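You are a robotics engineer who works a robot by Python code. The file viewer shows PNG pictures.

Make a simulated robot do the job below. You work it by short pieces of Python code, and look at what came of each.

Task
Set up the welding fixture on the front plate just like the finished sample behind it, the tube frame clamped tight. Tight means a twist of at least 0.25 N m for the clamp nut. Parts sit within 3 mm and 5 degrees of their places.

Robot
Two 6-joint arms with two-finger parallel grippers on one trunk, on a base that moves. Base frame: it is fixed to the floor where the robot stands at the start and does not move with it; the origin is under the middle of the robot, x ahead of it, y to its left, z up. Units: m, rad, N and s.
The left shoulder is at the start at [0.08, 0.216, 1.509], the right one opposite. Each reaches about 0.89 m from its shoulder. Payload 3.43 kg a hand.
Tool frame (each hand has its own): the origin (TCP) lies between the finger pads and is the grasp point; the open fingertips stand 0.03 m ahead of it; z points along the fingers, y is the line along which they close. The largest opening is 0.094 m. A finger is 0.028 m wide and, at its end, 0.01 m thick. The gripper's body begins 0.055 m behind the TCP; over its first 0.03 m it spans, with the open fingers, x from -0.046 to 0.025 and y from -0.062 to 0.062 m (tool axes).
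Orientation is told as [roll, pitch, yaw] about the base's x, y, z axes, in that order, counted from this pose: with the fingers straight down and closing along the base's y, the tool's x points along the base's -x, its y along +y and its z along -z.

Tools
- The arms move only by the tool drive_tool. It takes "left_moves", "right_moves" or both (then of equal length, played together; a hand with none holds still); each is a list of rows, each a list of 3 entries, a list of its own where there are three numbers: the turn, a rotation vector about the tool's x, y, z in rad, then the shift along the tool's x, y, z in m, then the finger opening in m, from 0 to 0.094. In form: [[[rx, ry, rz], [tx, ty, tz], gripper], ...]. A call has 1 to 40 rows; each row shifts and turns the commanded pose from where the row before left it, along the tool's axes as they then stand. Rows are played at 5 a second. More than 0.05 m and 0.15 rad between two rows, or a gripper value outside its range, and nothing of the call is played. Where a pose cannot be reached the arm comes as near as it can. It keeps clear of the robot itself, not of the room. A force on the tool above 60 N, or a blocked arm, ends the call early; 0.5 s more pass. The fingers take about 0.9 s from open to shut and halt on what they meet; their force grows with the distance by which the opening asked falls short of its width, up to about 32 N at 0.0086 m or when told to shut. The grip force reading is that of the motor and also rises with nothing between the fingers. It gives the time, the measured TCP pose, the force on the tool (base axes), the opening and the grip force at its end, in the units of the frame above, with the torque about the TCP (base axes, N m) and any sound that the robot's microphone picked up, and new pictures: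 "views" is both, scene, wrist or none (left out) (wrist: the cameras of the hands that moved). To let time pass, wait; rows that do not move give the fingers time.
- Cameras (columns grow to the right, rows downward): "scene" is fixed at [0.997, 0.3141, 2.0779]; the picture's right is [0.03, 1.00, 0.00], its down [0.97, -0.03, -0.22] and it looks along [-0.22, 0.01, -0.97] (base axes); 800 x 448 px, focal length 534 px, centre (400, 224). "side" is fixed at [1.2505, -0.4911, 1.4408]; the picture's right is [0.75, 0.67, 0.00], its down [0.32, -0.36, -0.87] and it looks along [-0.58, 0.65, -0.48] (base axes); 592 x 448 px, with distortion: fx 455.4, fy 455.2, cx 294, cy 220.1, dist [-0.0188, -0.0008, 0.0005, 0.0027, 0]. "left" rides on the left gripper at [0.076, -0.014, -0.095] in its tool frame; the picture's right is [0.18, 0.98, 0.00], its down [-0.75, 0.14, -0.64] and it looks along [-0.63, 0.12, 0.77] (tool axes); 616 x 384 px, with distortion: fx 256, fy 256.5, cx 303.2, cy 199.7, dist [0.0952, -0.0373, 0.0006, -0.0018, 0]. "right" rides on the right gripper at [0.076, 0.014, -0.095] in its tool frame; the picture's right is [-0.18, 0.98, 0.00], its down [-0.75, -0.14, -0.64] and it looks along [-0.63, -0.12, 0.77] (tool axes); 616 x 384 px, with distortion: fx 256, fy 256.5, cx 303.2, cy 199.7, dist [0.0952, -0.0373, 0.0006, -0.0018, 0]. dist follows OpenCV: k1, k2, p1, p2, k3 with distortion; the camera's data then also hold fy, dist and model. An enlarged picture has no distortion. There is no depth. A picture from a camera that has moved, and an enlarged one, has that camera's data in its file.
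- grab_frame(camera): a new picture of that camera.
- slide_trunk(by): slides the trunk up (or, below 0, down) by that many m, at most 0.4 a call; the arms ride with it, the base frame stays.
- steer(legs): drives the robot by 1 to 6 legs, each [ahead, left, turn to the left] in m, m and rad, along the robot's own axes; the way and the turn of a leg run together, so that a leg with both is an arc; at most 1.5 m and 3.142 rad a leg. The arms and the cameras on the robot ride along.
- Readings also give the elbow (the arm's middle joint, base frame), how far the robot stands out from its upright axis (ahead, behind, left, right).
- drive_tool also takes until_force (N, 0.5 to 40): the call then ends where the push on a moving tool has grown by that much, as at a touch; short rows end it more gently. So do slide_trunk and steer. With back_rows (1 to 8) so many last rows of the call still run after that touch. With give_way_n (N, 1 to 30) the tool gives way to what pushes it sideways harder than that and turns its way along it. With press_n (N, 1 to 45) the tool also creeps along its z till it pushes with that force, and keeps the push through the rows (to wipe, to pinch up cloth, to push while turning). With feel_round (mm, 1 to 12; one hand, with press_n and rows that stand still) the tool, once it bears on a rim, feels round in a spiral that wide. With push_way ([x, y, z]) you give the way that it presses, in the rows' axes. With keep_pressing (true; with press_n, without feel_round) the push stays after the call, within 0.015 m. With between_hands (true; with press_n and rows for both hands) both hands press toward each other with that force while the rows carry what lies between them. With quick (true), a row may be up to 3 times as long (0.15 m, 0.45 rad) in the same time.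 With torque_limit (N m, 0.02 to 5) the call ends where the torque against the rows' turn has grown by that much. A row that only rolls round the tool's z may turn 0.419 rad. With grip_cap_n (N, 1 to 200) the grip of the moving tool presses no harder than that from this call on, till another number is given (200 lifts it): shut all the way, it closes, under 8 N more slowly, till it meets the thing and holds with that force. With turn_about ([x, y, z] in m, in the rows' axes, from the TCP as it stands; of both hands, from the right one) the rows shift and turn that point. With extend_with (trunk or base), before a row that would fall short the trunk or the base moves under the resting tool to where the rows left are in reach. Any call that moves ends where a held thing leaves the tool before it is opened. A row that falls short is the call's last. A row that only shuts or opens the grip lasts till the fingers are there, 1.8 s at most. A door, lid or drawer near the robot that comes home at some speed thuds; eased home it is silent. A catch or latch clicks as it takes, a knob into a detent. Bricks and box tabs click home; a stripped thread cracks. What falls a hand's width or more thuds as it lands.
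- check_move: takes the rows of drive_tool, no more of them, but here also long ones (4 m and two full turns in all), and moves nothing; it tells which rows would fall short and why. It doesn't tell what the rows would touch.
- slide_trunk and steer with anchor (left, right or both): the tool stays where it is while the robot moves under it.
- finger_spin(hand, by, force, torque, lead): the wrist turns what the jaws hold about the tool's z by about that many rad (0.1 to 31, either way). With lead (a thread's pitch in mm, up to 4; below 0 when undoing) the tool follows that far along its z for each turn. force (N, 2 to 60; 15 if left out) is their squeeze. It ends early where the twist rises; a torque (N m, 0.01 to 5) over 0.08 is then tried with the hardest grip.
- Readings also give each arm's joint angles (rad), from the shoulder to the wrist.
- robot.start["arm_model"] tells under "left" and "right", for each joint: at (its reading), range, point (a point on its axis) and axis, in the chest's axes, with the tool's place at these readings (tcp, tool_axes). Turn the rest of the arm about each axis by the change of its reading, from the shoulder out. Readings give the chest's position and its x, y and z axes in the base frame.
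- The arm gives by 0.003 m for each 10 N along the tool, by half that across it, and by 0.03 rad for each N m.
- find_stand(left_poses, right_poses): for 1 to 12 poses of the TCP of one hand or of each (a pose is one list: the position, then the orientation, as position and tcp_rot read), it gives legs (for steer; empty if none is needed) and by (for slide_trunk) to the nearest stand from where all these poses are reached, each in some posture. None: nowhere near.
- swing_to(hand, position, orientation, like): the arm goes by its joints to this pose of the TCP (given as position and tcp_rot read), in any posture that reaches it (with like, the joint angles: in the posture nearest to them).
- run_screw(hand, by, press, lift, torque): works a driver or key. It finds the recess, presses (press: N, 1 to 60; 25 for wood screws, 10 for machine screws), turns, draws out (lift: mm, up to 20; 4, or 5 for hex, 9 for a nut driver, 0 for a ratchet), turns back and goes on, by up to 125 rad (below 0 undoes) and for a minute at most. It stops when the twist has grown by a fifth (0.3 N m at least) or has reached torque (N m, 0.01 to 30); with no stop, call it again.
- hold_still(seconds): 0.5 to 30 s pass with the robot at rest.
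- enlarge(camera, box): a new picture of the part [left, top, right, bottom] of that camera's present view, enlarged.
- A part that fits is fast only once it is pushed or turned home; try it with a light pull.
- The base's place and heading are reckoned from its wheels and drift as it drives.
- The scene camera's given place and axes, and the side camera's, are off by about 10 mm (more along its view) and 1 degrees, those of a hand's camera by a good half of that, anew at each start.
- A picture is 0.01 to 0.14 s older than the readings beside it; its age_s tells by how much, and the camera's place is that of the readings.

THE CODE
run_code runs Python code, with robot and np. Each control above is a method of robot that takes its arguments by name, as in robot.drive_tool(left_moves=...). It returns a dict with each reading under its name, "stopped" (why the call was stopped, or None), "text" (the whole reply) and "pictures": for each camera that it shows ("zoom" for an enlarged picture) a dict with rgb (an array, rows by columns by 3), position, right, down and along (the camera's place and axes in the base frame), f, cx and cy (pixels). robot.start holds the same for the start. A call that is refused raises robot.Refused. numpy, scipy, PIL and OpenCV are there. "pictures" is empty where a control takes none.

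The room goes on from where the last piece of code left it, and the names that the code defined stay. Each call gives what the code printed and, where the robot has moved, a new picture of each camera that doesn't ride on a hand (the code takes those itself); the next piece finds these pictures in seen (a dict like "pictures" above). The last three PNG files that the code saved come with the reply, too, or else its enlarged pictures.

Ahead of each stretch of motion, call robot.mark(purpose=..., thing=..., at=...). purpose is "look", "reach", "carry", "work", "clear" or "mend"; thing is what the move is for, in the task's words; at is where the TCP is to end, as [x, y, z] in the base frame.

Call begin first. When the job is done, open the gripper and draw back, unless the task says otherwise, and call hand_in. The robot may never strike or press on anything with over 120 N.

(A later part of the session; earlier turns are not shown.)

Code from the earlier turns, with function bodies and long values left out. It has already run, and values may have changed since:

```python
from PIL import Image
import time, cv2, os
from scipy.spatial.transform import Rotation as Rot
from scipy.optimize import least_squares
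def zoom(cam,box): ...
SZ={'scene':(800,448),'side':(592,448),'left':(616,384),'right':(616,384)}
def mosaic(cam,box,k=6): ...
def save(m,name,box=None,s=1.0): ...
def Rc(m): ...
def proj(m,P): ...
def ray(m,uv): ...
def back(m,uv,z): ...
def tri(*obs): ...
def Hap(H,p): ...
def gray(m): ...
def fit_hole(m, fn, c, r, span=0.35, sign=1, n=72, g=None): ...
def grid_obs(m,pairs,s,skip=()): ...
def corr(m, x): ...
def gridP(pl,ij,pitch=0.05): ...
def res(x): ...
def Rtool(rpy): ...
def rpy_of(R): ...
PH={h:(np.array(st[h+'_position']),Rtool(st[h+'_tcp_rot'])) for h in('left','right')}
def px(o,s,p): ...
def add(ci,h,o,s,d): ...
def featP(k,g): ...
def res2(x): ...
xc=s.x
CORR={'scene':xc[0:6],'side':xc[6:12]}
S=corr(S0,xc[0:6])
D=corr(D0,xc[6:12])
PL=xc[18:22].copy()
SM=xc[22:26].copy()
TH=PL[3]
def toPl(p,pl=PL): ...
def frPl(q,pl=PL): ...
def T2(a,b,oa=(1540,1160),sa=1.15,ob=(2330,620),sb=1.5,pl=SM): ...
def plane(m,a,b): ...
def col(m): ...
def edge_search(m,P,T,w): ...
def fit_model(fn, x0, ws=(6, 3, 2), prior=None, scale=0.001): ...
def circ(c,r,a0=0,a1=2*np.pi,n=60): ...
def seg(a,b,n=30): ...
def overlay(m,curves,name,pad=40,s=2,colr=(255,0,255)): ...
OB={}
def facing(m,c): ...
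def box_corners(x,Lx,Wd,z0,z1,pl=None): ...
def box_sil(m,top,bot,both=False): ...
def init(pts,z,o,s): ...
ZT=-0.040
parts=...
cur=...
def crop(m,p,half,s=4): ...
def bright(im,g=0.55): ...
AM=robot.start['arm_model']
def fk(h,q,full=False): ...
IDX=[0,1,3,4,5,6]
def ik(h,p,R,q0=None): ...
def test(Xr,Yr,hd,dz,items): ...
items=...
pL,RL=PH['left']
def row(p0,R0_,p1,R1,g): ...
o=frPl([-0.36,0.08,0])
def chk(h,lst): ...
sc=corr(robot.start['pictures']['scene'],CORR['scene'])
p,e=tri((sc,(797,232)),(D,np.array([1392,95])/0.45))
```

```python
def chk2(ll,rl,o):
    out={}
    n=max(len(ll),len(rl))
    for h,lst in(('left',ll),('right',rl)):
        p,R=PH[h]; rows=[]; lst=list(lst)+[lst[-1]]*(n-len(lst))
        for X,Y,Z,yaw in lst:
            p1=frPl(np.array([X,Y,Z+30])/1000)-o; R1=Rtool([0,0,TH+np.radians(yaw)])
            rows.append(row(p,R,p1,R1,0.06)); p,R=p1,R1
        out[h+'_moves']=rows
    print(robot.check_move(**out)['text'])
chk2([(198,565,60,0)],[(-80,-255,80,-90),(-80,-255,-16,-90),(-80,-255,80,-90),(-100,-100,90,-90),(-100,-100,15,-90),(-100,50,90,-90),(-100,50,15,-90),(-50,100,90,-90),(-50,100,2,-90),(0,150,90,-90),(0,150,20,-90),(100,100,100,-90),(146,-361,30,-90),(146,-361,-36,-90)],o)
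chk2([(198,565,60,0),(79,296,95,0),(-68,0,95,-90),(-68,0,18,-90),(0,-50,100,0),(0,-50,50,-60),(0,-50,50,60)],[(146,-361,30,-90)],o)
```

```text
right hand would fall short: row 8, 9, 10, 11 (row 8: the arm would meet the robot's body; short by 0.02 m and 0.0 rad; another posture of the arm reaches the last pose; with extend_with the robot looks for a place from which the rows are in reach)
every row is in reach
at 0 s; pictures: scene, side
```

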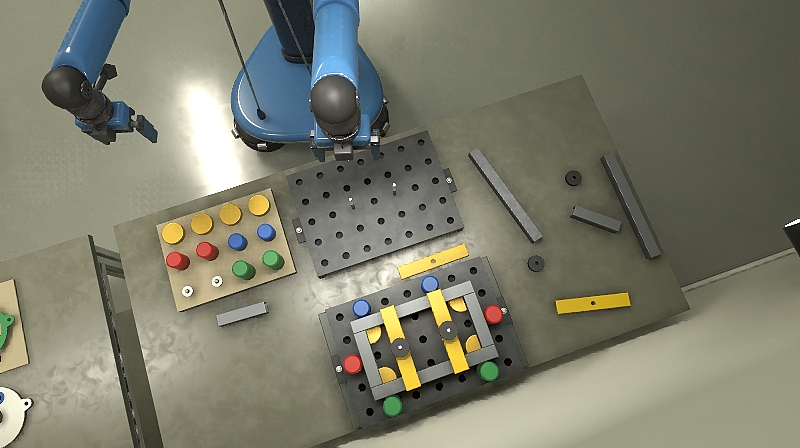

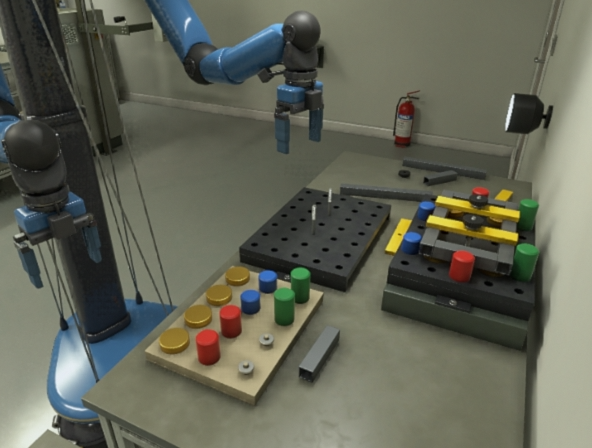

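```python
def probe(h,p1,yaw,via=None):
    p,R=PH[h]; rows=[]
    for pp in ([via] if via is not None else [])+[p1]:
        R1=Rtool([0,0,np.radians(yaw)]); rows.append(row(p,R,np.array(pp),R1,0.06)); p,R=np.array(pp),R1
    t=robot.check_move(**{h+'_moves':rows})['text']; return t[:120]
for p1 in [(0.30,0.13,1.02),(0.30,0.13,0.93),(0.40,0.13,1.02),(0.50,0.10,1.02),(0.24,0.0,1.02),(0.20,-0.05,1.0),(0.24,0.05,0.95)]:
    for yaw in(-73,17,107): print(p1,yaw,probe('right',p1,yaw))
for p1 in [(0.30,-0.13,1.02),(0.30,-0.13,0.93),(0.26,-0.05,1.02),(0.32,-0.17,0.95)]:
    for yaw in(73,-17): print('L',p1,yaw,probe('left',p1,yaw))
```

```text
(0.3, 0.13, 1.02) -73 right hand would fall short: row 1 (row 1: the arm would meet the robot's body; short by 0.006 m and 0.017 rad; no clear
(0.3, 0.13, 1.02) 17 right hand would fall short: row 1 (row 1: the arm would meet the robot's body; short by 0.006 m and 0.0 rad; no clear p
(0.3, 0.13, 1.02) 107 right hand would fall short: row 1 (row 1: the arm would meet the robot's body; short by 0.006 m and 0.017 rad; no clear
(0.3, 0.13, 0.93) -73 right hand would fall short: row 1 (row 1: the arm would meet the robot's body; short by 0.006 m and 0.017 rad; no clear
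(0.3, 0.13, 0.93) 17 right hand would fall short: row 1 (row 1: the arm would meet the robot's body; short by 0.006 m and 0.0 rad; no clear p
(0.3, 0.13, 0.93) 107 right hand would fall short: row 1 (row 1: the arm would meet the robot's body; short by 0.006 m and 0.017 rad; no clear
(0.4, 0.13, 1.02) -73 every row is in reach
(0.4, 0.13, 1.02) 17 every row is in reach
(0.4, 0.13, 1.02) 107 every row is in reach
(0.5, 0.1, 1.02) -73 every row is in reach
(0.5, 0.1, 1.02) 17 every row is in reach
(0.5, 0.1, 1.02) 107 every row is in reach
(0.24, 0.0, 1.02) -73 every row is in reach
(0.24, 0.0, 1.02) 17 every row is in reach
(0.24, 0.0, 1.02) 107 every row is in reach
(0.2, -0.05, 1.0) -73 every row is in reach
(0.2, -0.05, 1.0) 17 every row is in reach
(0.2, -0.05, 1.0) 107 every row is in reach
(0.24, 0.05, 0.95) -73 every row is in reach
(0.24, 0.05, 0.95) 17 every row is in reach
(0.24, 0.05, 0.95) 107 every row is in reach
L (0.3, -0.13, 1.02) 73 left hand would fall short: row 1 (row 1: joint 5 at its end (1 is at the shoulder); short by 0.47 m and 1.222 rad; no c
L (0.3, -0.13, 1.02) -17 left hand would fall short: row 1 (row 1: joint 5 at its end (1 is at the shoulder); short by 0.47 m and 0.279 rad; no c
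L (0.3, -0.13, 0.93) 73 left hand would fall short: row 1 (row 1: the arm would meet the robot's body; short by 0.004 m and 0.017 rad; no clear 
L (0.3, -0.13, 0.93) -17 left hand would fall short: row 1 (row 1: the arm would meet the robot's body; short by 0.004 m and 0.0 rad; no clear po
L (0.26, -0.05, 1.02) 73 left hand would fall short: row 1 (row 1: joint 5 at its end (1 is at the shoulder); short by 0.455 m and 1.239 rad; ano
L (0.26, -0.05, 1.02) -17 left hand would fall short: row 1 (row 1: joint 5 at its end (1 is at the shoulder); short by 0.455 m and 0.279 rad; ano
L (0.32, -0.17, 0.95) 73 left hand would fall short: row 1 (row 1: the arm would meet the robot's body; short by 0.012 m and 0.035 rad; no clear 
L (0.32, -0.17, 0.95) -17 left hand would fall short: row 1 (row 1: the arm would meet the robot's body; short by 0.012 m and 0.0 rad; no clear po
at 0 s; pictures: scene, side
```

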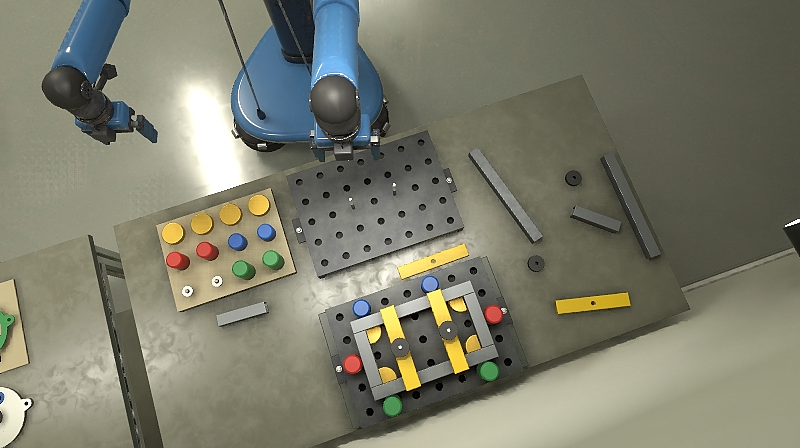

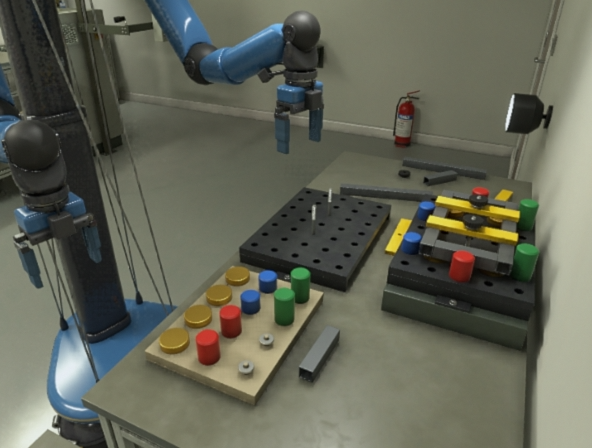

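```python
items2=items+[('right','g(-50,100)',-50,100,2,-90)]
test(-0.346,0.115,0.035,0,items2)
test(-0.346,0.115,0.035,-0.14,[('left','bar2',380,392,-38,-103),('left','bar2up',380,392,20,-103),('left','bar2up',380,392,70,-103)])
print(frPl([-0.346,0.115,0]))
```

```text
r gold1    r=0.282 err=0.0 margin=0.41 [ 0.26 -0.2   1.8   0.   -1.6   1.05] [ 0.35 -0.29]
r gold1up  r=0.282 err=0.0 margin=0.07 [ 0.26 -0.18  2.11  0.   -1.93  1.05] [ 0.35 -0.29]
r gold4    r=0.423 err=0.0 margin=0.45 [ 0.69  0.19  1.36 -0.   -1.55  0.62] [ 0.4  -0.49]
r wash2    r=0.517 err=0.0 margin=0.61 [ 0.47  0.51  0.88 -0.   -1.4   0.84] [ 0.54 -0.45]
r shortR   r=0.531 err=0.0 margin=0.56 [ 0.22  0.63  0.6   0.   -1.23  1.09] [ 0.6  -0.33]
r g(50,100) r=0.431 err=0.0 margin=0.40 [-0.78  0.21  1.39  0.   -1.6   2.09] [0.39 0.09]
r gr       r=0.475 err=0.0 margin=0.39 [-0.73  0.34  1.28  0.   -1.62  0.47] [0.43 0.1 ]
r blue     r=0.225 err=0.0 margin=0.38 [-0.32 -0.36  1.99  0.   -1.63  1.63] [ 0.29 -0.14]
r blueup   r=0.225 err=0.0 margin=0.07 [-0.32 -0.34  2.27  0.   -1.94  1.63] [ 0.29 -0.14]
r blue2    r=0.278 err=0.0 margin=0.35 [-0.89 -0.22  1.88  0.   -1.66  2.2 ] [0.25 0.  ]
r red      r=0.418 err=0.0 margin=0.33 [-0.94  0.17  1.5   0.   -1.67  2.25] [0.33 0.12]
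r stud     r=0.363 err=0.0 margin=0.05 [-0.73  0.05  1.91  0.   -1.96  2.04] [0.35 0.03]
l tubeA    r=0.293 err=0.0 margin=0.47 [ 0.24 -0.17  1.7  -0.   -1.54  0.27] [0.36 0.28]
l tubeAup  r=0.293 err=0.0 margin=0.04 [ 0.24 -0.14  2.11 -0.   -1.97  0.27] [0.36 0.28]
l tubeB    r=0.488 err=0.0 margin=0.63 [ 0.83  0.42  0.96 -0.   -1.38 -0.57] [0.41 0.57]
l shortL   r=0.452 err=0.0 margin=0.56 [ 0.65  0.3   1.15 -0.   -1.45  0.48] [0.44 0.49]
l bar1     r=0.444 err=0.0 margin=0.55 [-0.26  0.27  1.19  0.   -1.46 -1.06] [0.51 0.1 ]
l nutB     r=0.468 err=0.0 margin=0.59 [ 0.26  0.35  1.06 -0.   -1.42 -0.  ] [0.53 0.34]
l near     r=0.336 err=0.0 margin=0.30 [-0.86 -0.06  1.77  0.   -1.71 -0.45] [ 0.3  -0.04]
l nearup   r=0.336 err=0.0 margin=0.04 [-0.86 -0.02  1.99  0.   -1.97 -0.45] [ 0.3  -0.04]
l studR    r=0.413 err=0.0 margin=0.11 [-0.77  0.17  1.72  0.   -1.89  1.03] [ 0.38 -0.07]
l studL    r=0.331 err=0.0 margin=0.07 [-0.61 -0.04  1.98  0.   -1.94  0.87] [0.35 0.03]
r g(-50,100) r=0.348 err=0.0 margin=0.35 [-0.92 -0.02  1.68  0.   -1.66  2.23] [0.29 0.06]
l bar2     r=0.600 err=0.0 margin=0.46 [ 0.41  0.79  0.76 -0.   -1.55 -1.95] [0.63 0.45]
l bar2up   r=0.600 err=0.0 margin=0.27 [ 0.41  0.78  0.96 -0.   -1.74 -1.95] [0.63 0.45]
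l bar2up   r=0.600 err=0.0 margin=0.13 [ 0.41  0.8   1.07 -0.   -1.88 -1.95] [0.63 0.45]
[0.3    0.2761 0.8985]
at 0 s; pictures: none, as the robot has not moved
```

```python
robot.mark(purpose='reach',thing='rest pads on the tray (stand at the bench)',at=[0.828,0.025,0.999])
r=robot.steer(legs=[[0.3026,0.2693,0.039]])
print(r['text']); last=r
```

```text
clock: 3.8
left_position: [0.9161, 0.5307, 1.128]
left_tcp_rot: [-0.003, 0.0, 0.036]
left_force: [0.2, 0.0, 0.0]
left_wrist_torque: [0.0, -0.02, 0.01]
left_width: 0.0941
left_grasp_force: 0.0
left_joint angles: [0.024, 0.614, 0.0, 1.384, 0.0, -1.998, -0.024]
left_elbow: [0.6103, 0.5125, 1.2297]
right_position: [0.8266, 0.0318, 0.9997]
right_tcp_rot: [-0.001, 0.001, 0.036]
right_force: [-0.9, 0.0, 0.2]
right_wrist_torque: [0.04, 0.01, -0.02]
right_width: 0.0941
right_grasp_force: 0.1
right_joint angles: [0.117, 0.243, 0.0, 1.567, 0.0, -1.81, -0.117]
right_elbow: [0.5143, 0.0547, 1.1668]
trunk travel left (down, up): [-0.84, 0.0]
robot x, y, heading: [0.303, 0.2815, 0.037]
stands out: [0.669, 0.371, 0.349, 0.359]
chest position: [0.3007, 0.2793, 1.5084]
chest axes: [[0.9993, 0.0368, 0.0005], [-0.0368, 0.9993, 0.0005], [-0.0005, -0.0005, 1.0]]
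at 4 s; pictures: scene, side
```

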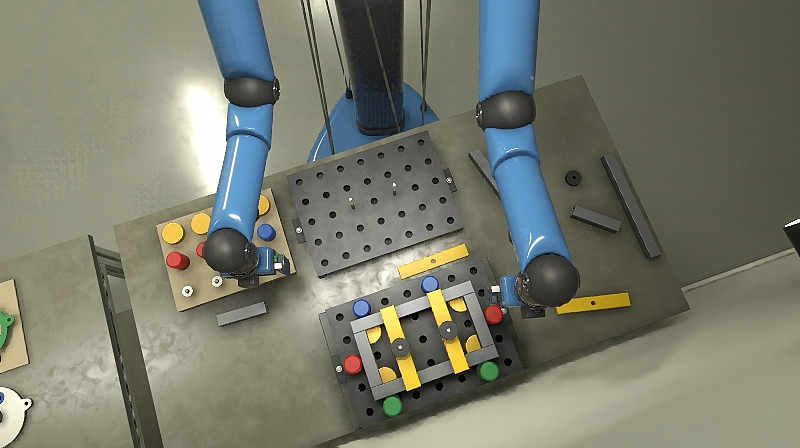

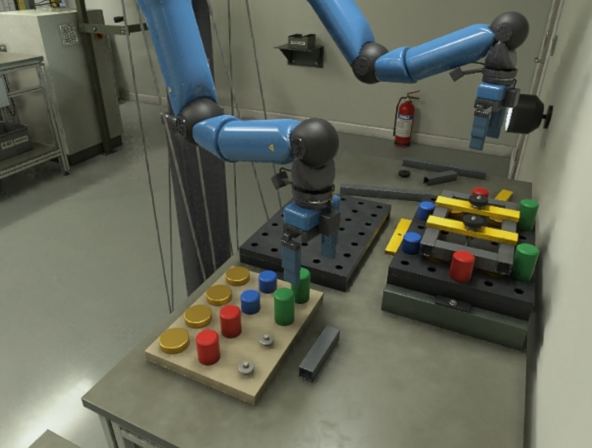

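```python
def snap(cam,p,k=6,size=None):
    # enlarged, corrected picture round world point p
    W,H=SZ[cam]; base=corr(robot.start['pictures'][cam],CORR[cam]); u=proj(base,p)
    if cam=='side':
        xn=(u-[base['cx'],base['cy']])/base['f']; u=np.array([base['cx'],base['cy']])+base['f']*xn*(1-0.0188*(xn@xn))
    w,h=W/k,H/k; l=np.clip(u[0]-w/2,0,W-w); t=np.clip(u[1]-h/2,0,H-h)
    z=dict(zoom(cam,[l,t,l+w,t+h])); z['cx']-=0.5; z['cy']-=0.5
    rep=z['position'].copy()
    for kk in('position','right','down','along'): z[kk]=robot.start['pictures'][cam][kk]
    z=corr(z,CORR[cam]); z['rep']=rep; z['cam']=cam
    return z
def pose(r,h): return np.array(r[h+'_position']),Rtool(r[h+'_tcp_rot'])
G=xc[27:34]
KEYS=[('t',a,b) for a in(-1,1) for b in(-1,1)]+[(c,b) for c in 'ab' for b in(-1,1)]
ims=[];sn={}
for h in('right','left'):
    p,R=pose(last,h)
    for cam in('side','scene'):
        z=snap(cam,p+[0,0,0.025]); sn[h,cam]=z; print(z['rep'])
        im=cv2.resize(bright(z['rgb'],0.7),None,fx=2,fy=2,interpolation=cv2.INTER_CUBIC)
        for k in KEYS:
            u=(proj(z,p+R@featP(k,G))+0.5)*2-0.5; cv2.circle(im,(int(u[0]),int(u[1])),2,(255,0,255),-1)
        ims.append(im)
Image.fromarray(ims[0]).save('a.png');Image.fromarray(ims[2]).save('b.png');Image.fromarray(np.vstack([ims[1][200:800,300:1300],ims[3][200:800,300:1300]])).save('c.png')
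```

```text
[ 1.2505 -0.4911  1.4408]
[0.997  0.3141 2.0779]
[ 1.2505 -0.4911  1.4408]
[0.997  0.3141 2.0779]
at 4 s; pictures: a.png, b.png, c.png
```

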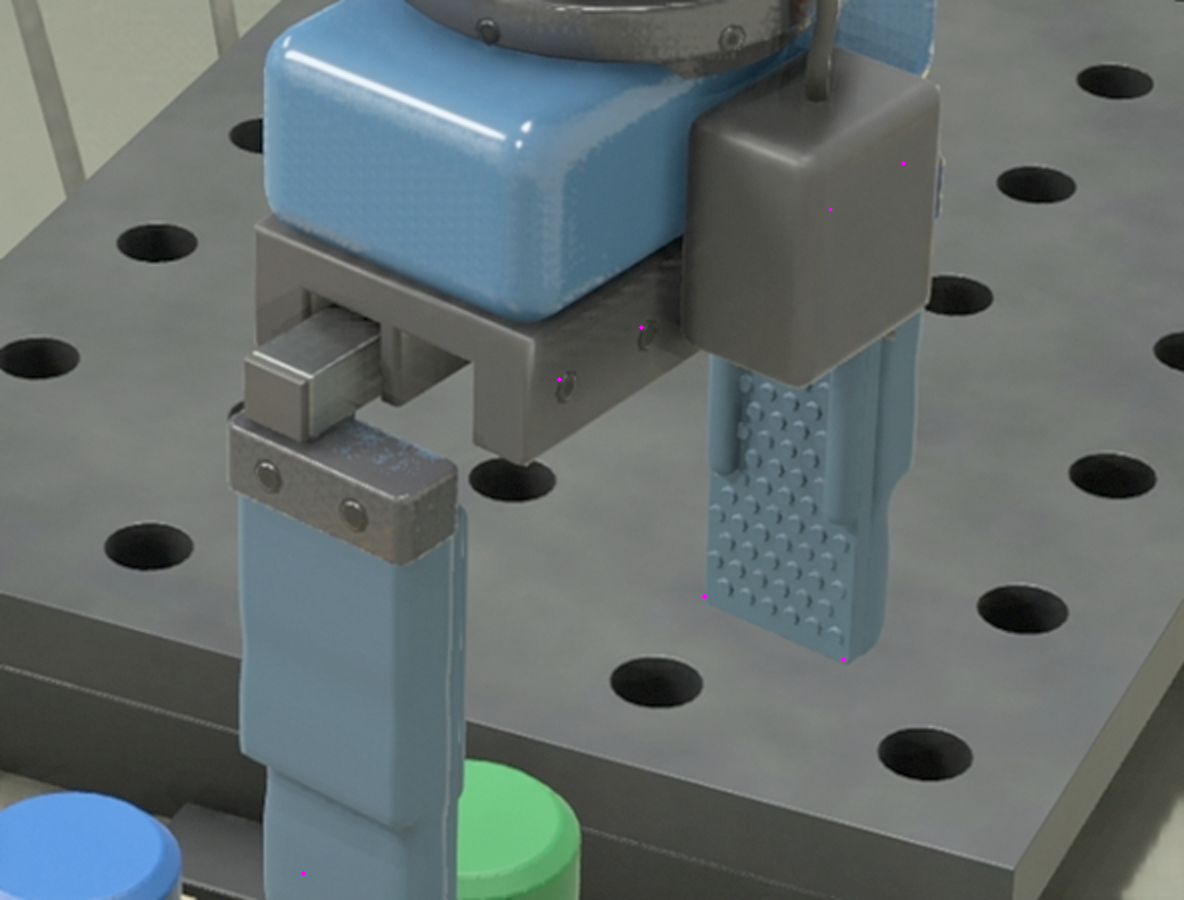

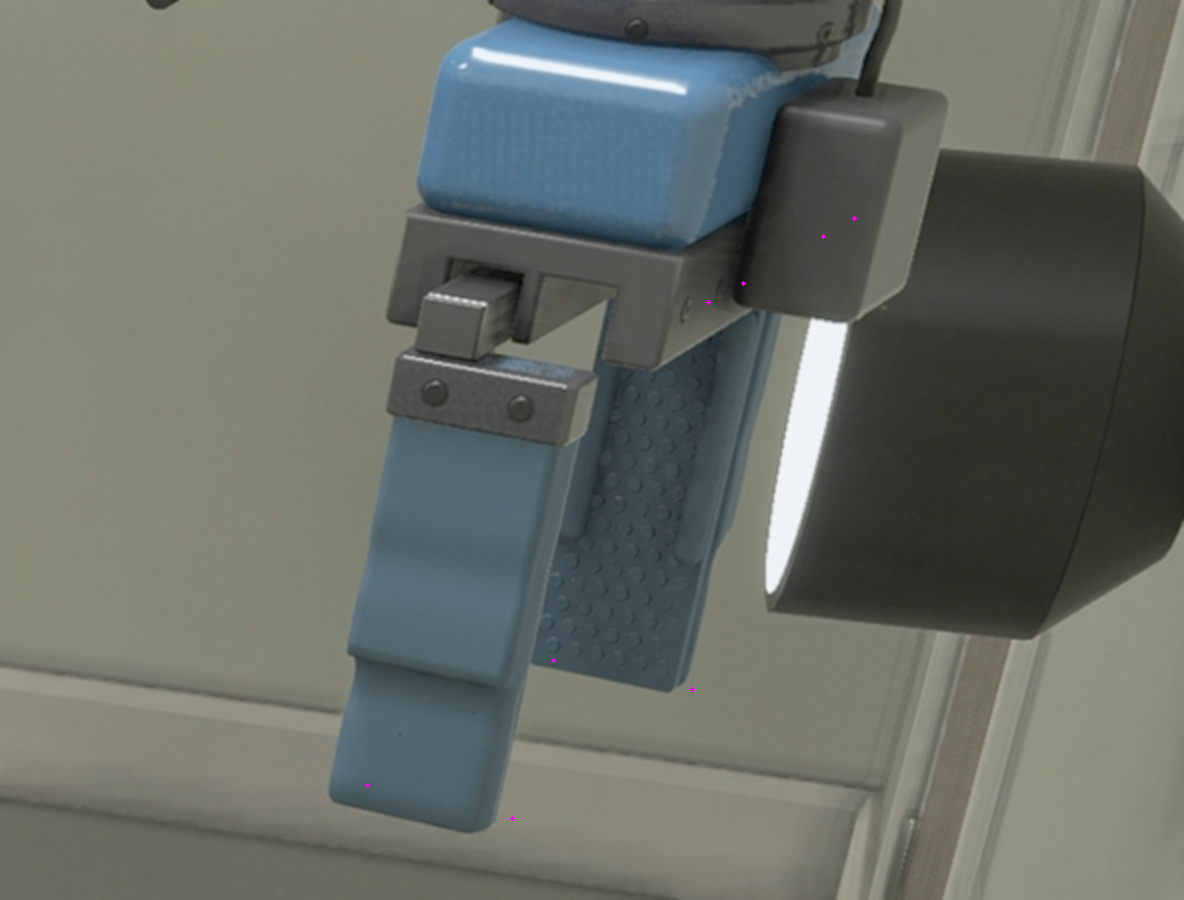

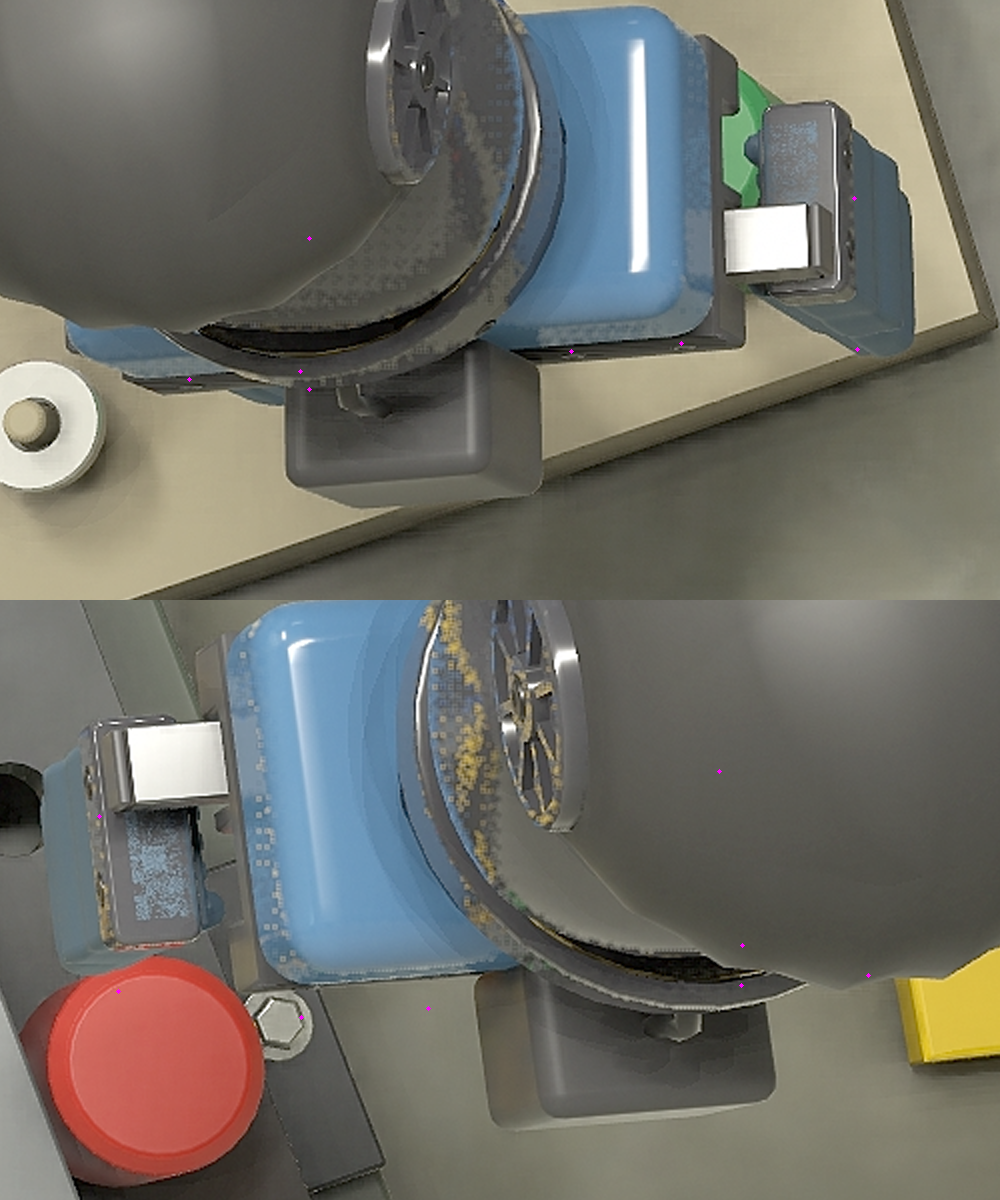

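```python
def fkpose(r,h,q=None):
    P,R=fk(h,np.array(r[h+'_joint angles']) if q is None else q); A=np.array(r['chest axes']).T
    return np.array(r['chest position'])+A@P,A@R
for nm,r in(('start',robot.start),('now',last)):
    for h in('left','right'):
        pc=r['pictures'][h] if nm=='start' else robot.grab_frame(camera=h)['pictures'][h]
        p,R=fkpose(r,h); p2,R2=pose(r,h)
        print(nm,h,'fk',p,rpy_of(R),'read-fk',(p2-p)*1000,'cam in fk tool',R.T@(pc['position']-p)*1000,'in read tool',R2.T@(pc['position']-p2)*1000, Rot.from_matrix(R.T@Rc(pc)).as_rotvec())
R1=mosaic('right',[0,0,616,384],k=3); L1=mosaic('left',[0,0,616,384],k=3)
save(R1,'a.png',s=0.85); save(L1,'b.png',s=0.85)
```

```text
start left fk [0.6229 0.2286 1.1264] [ 0.     -0.     -0.0002] read-fk [ 0.1407  0.5347 -1.2722] cam in fk tool [ 74.7559 -13.3788 -94.2285] in read tool [ 74.8045 -13.9956 -95.5609] [-0.5818 -0.4815  1.3256]
start right fk [ 0.517  -0.2672  0.9997] [-0.0001  0.0002  0.    ] read-fk [ 1.6318 -0.3158 -0.4434] cam in fk tool [ 74.5854  14.7766 -95.9445] in read tool [ 76.1036  15.1965 -96.461 ] [-0.5049 -0.6072  1.6758]
now left fk [0.915  0.5309 1.1272] [ 0.0005 -0.0008  0.0366] read-fk [ 1.0864 -0.2215  0.8151] cam in fk tool [ 76.5339 -14.8787 -93.8857] in read tool [ 77.6799 -14.9926 -92.9554] [-0.5818 -0.4807  1.3241]
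now right fk [0.8275 0.0317 1.0002] [ 0.0004 -0.0006  0.0368] read-fk [-0.9416  0.113  -0.5235] cam in fk tool [ 75.3203  13.9363 -95.3191] in read tool [ 74.5513  13.593  -95.7391] [-0.5069 -0.608   1.677 ]
at 4 s; pictures: a.png, b.png
```

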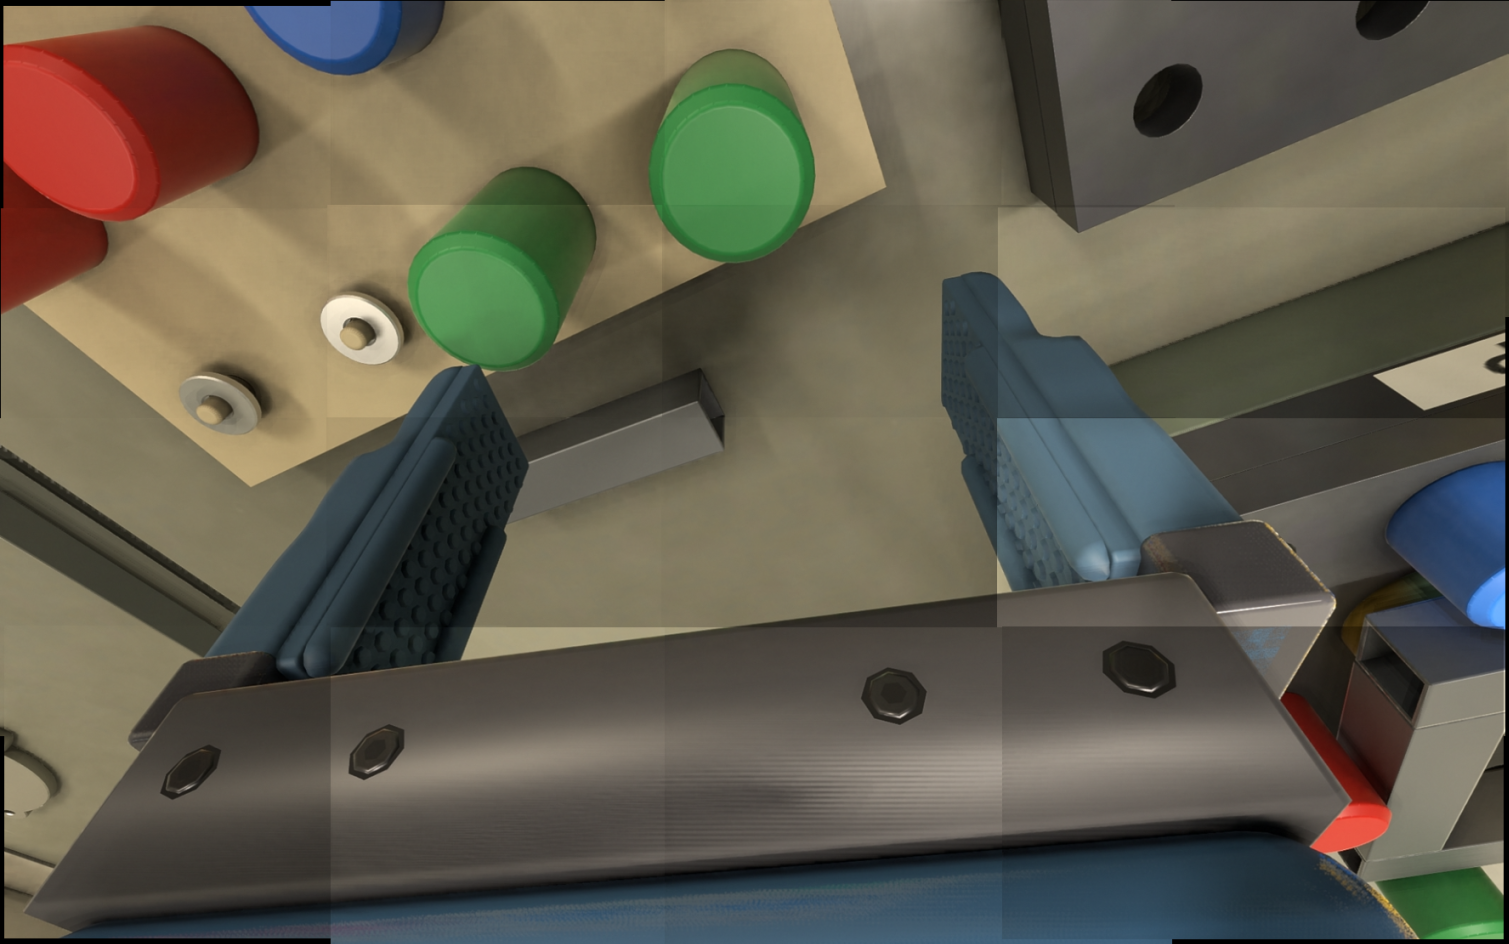

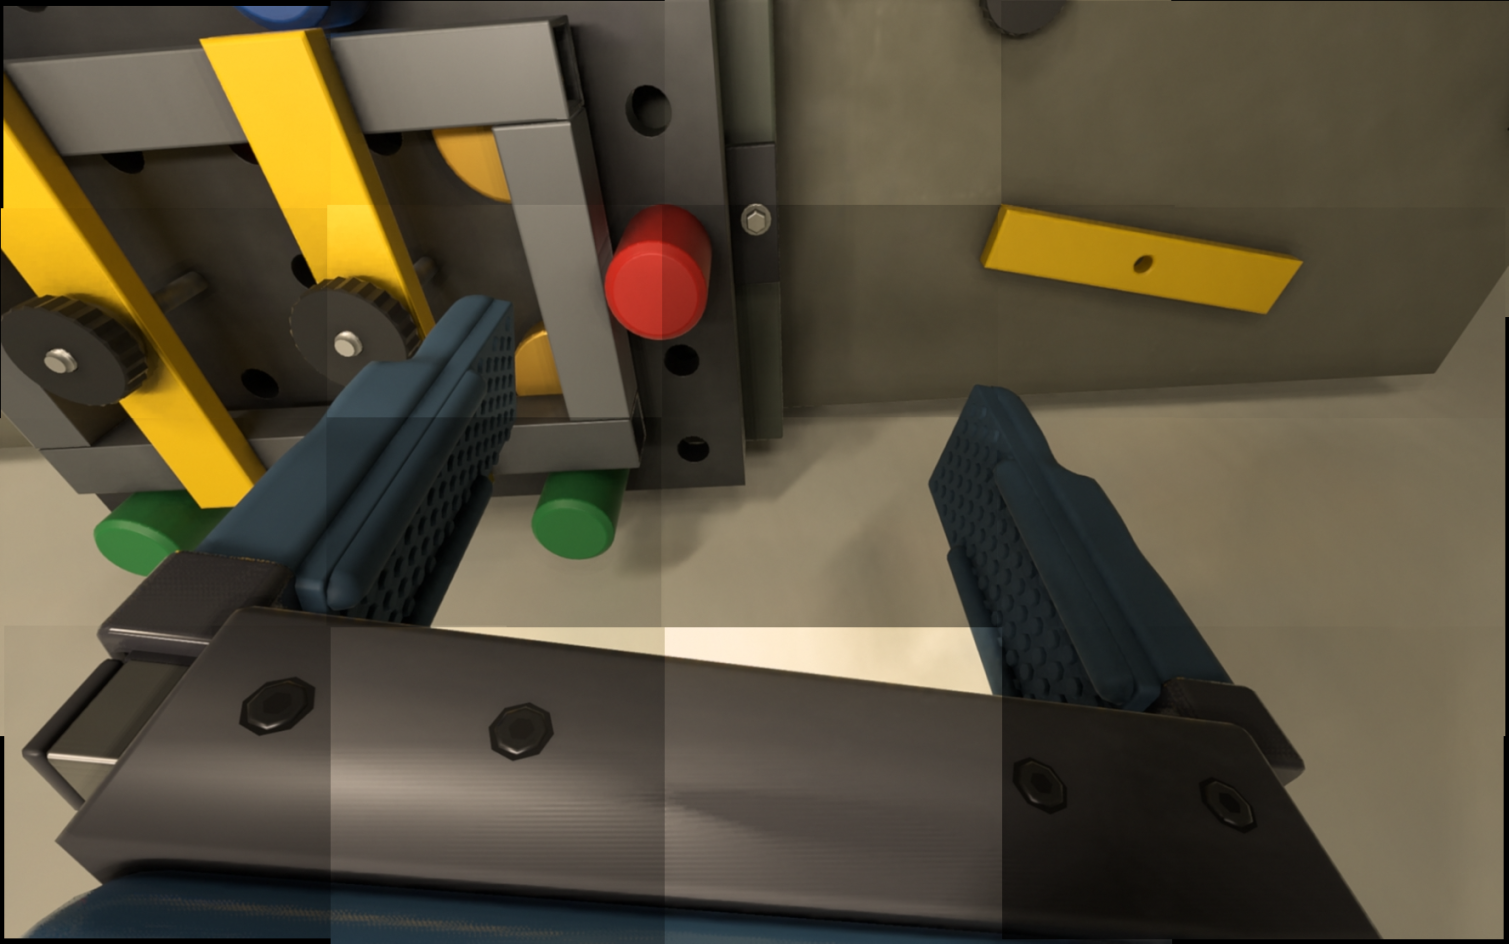

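```python
def pnp(m,pts):
    P=np.array([p for p,u in pts]); U=np.array([u for p,u in pts])
    s=least_squares(lambda x:(proj(corr(m,x),P)-U).ravel(),np.zeros(6),x_scale=0.01); return s.x,np.abs(s.fun).max()
mm=lambda *a:np.array(a)/1000.
xR,e=pnp(R1,[(frPl(mm(*p)),np.array(u)/0.85) for p,u in [((60,-255,42),(733,177)),((60,-323,42),(485,302)),((60,-391,-6),(361,327)),((60,-459,-6),(220,403)),((100,-150,0),(1167,100)),((125,-175,0),(1079,231))]]); print(xR,e)
xL,e=pnp(L1,[(frPl(mm(*p),SM),np.array(u)/0.85) for p,u in [((0,-50,73),(60,361)),((0,50,73),(347,344)),((0,150,46),(657,289)),((-50,150,0),(648,110)),((50,150,0),(681,359)),((100,150,0),(693,448))]]+[(frPl([*OB['bar2'][:2],-0.028]),np.array((1144,264))/0.85)]); print(xL,e)
HR=0.00825
def fnR(x):
    m=corr(R1,x); m['c']=col(R1)
    o=[(m,*circ(frPl(OB[k][:3]),0.015)) for k in('green1','green2','red1','blue2')]+[(m,*circ(frPl(OB[k][:3]),0.0119,-1.2,1.8)) for k in('wash1','wash2')]
    o+=[(m,*circ(frPl(mm(100,y,0)),HR)) for y in(-150,-100)]+[(m,*seg(frPl(mm(125,-175,0)),frPl(mm(125,-50,0))))]
    return o
xR,e,n=fit_model(fnR,xR,ws=(6,3,2)); print(xR,e,n)
def fnL(x):
    m=corr(L1,x); m['c']=col(L1)
    o=[(m,*circ(frPl(mm(*p),SM),HR)) for p in[(-50,150,0),(50,150,0),(100,150,0),(50,0,0)]]+[(m,*circ(frPl(mm(0,150,46),SM),0.015))]
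    o+=[(m,*circ(frPl(mm(0,y,73),SM),0.003)) for y in(-50,50)]
    t,b=box_corners(OB['bar2'],0.166,0.030,ZT,ZT+0.012); o+=box_sil(m,t,b)
    return o
xL,e,n=fit_model(fnL,xL,ws=(6,3,2)); print(xL,e,n)
CR1=corr(R1,xR); CL1=corr(L1,xL)
a=overlay(CR1,[P for m,P,T in fnR(xR)],None,s=1); b=overlay(CL1,[P for m,P,T in fnL(xL)],None,s=1)
w=min(a.shape[1],b.shape[1]); Image.fromarray(np.vstack([a[:,:w],b[:,:w]])).save('a.png')
def crops(m,cs,half=45,s=4):
    return np.hstack([cv2.resize(bright(m['rgb'][v-half:v+half,u-half:u+half],0.6),None,fx=s,fy=s,interpolation=cv2.INTER_CUBIC) for u,v in cs])
cR=[(563,432),(620,546),(1110,332),(1110,474)]; cL=[(603,358),(606,480),(1147,455),(1093,570)]
Image.fromarray(np.vstack([crops(R1,cR),crops(L1,cL)])).save('b.png')
```

```text
[ 0.0002  0.0139  0.0054  0.0081  0.0033 -0.0019] 1.7653032802745656
[-0.0131  0.027   0.0019  0.0045  0.003  -0.0004] 2.825261921701781
[ 0.      0.0063  0.0022  0.0063  0.0042 -0.0037] 0.2455575089524309 421
[-0.0152  0.016   0.0036  0.0002  0.0033 -0.0004] 0.6765512443694529 540
at 4 s; pictures: a.png, b.png
```

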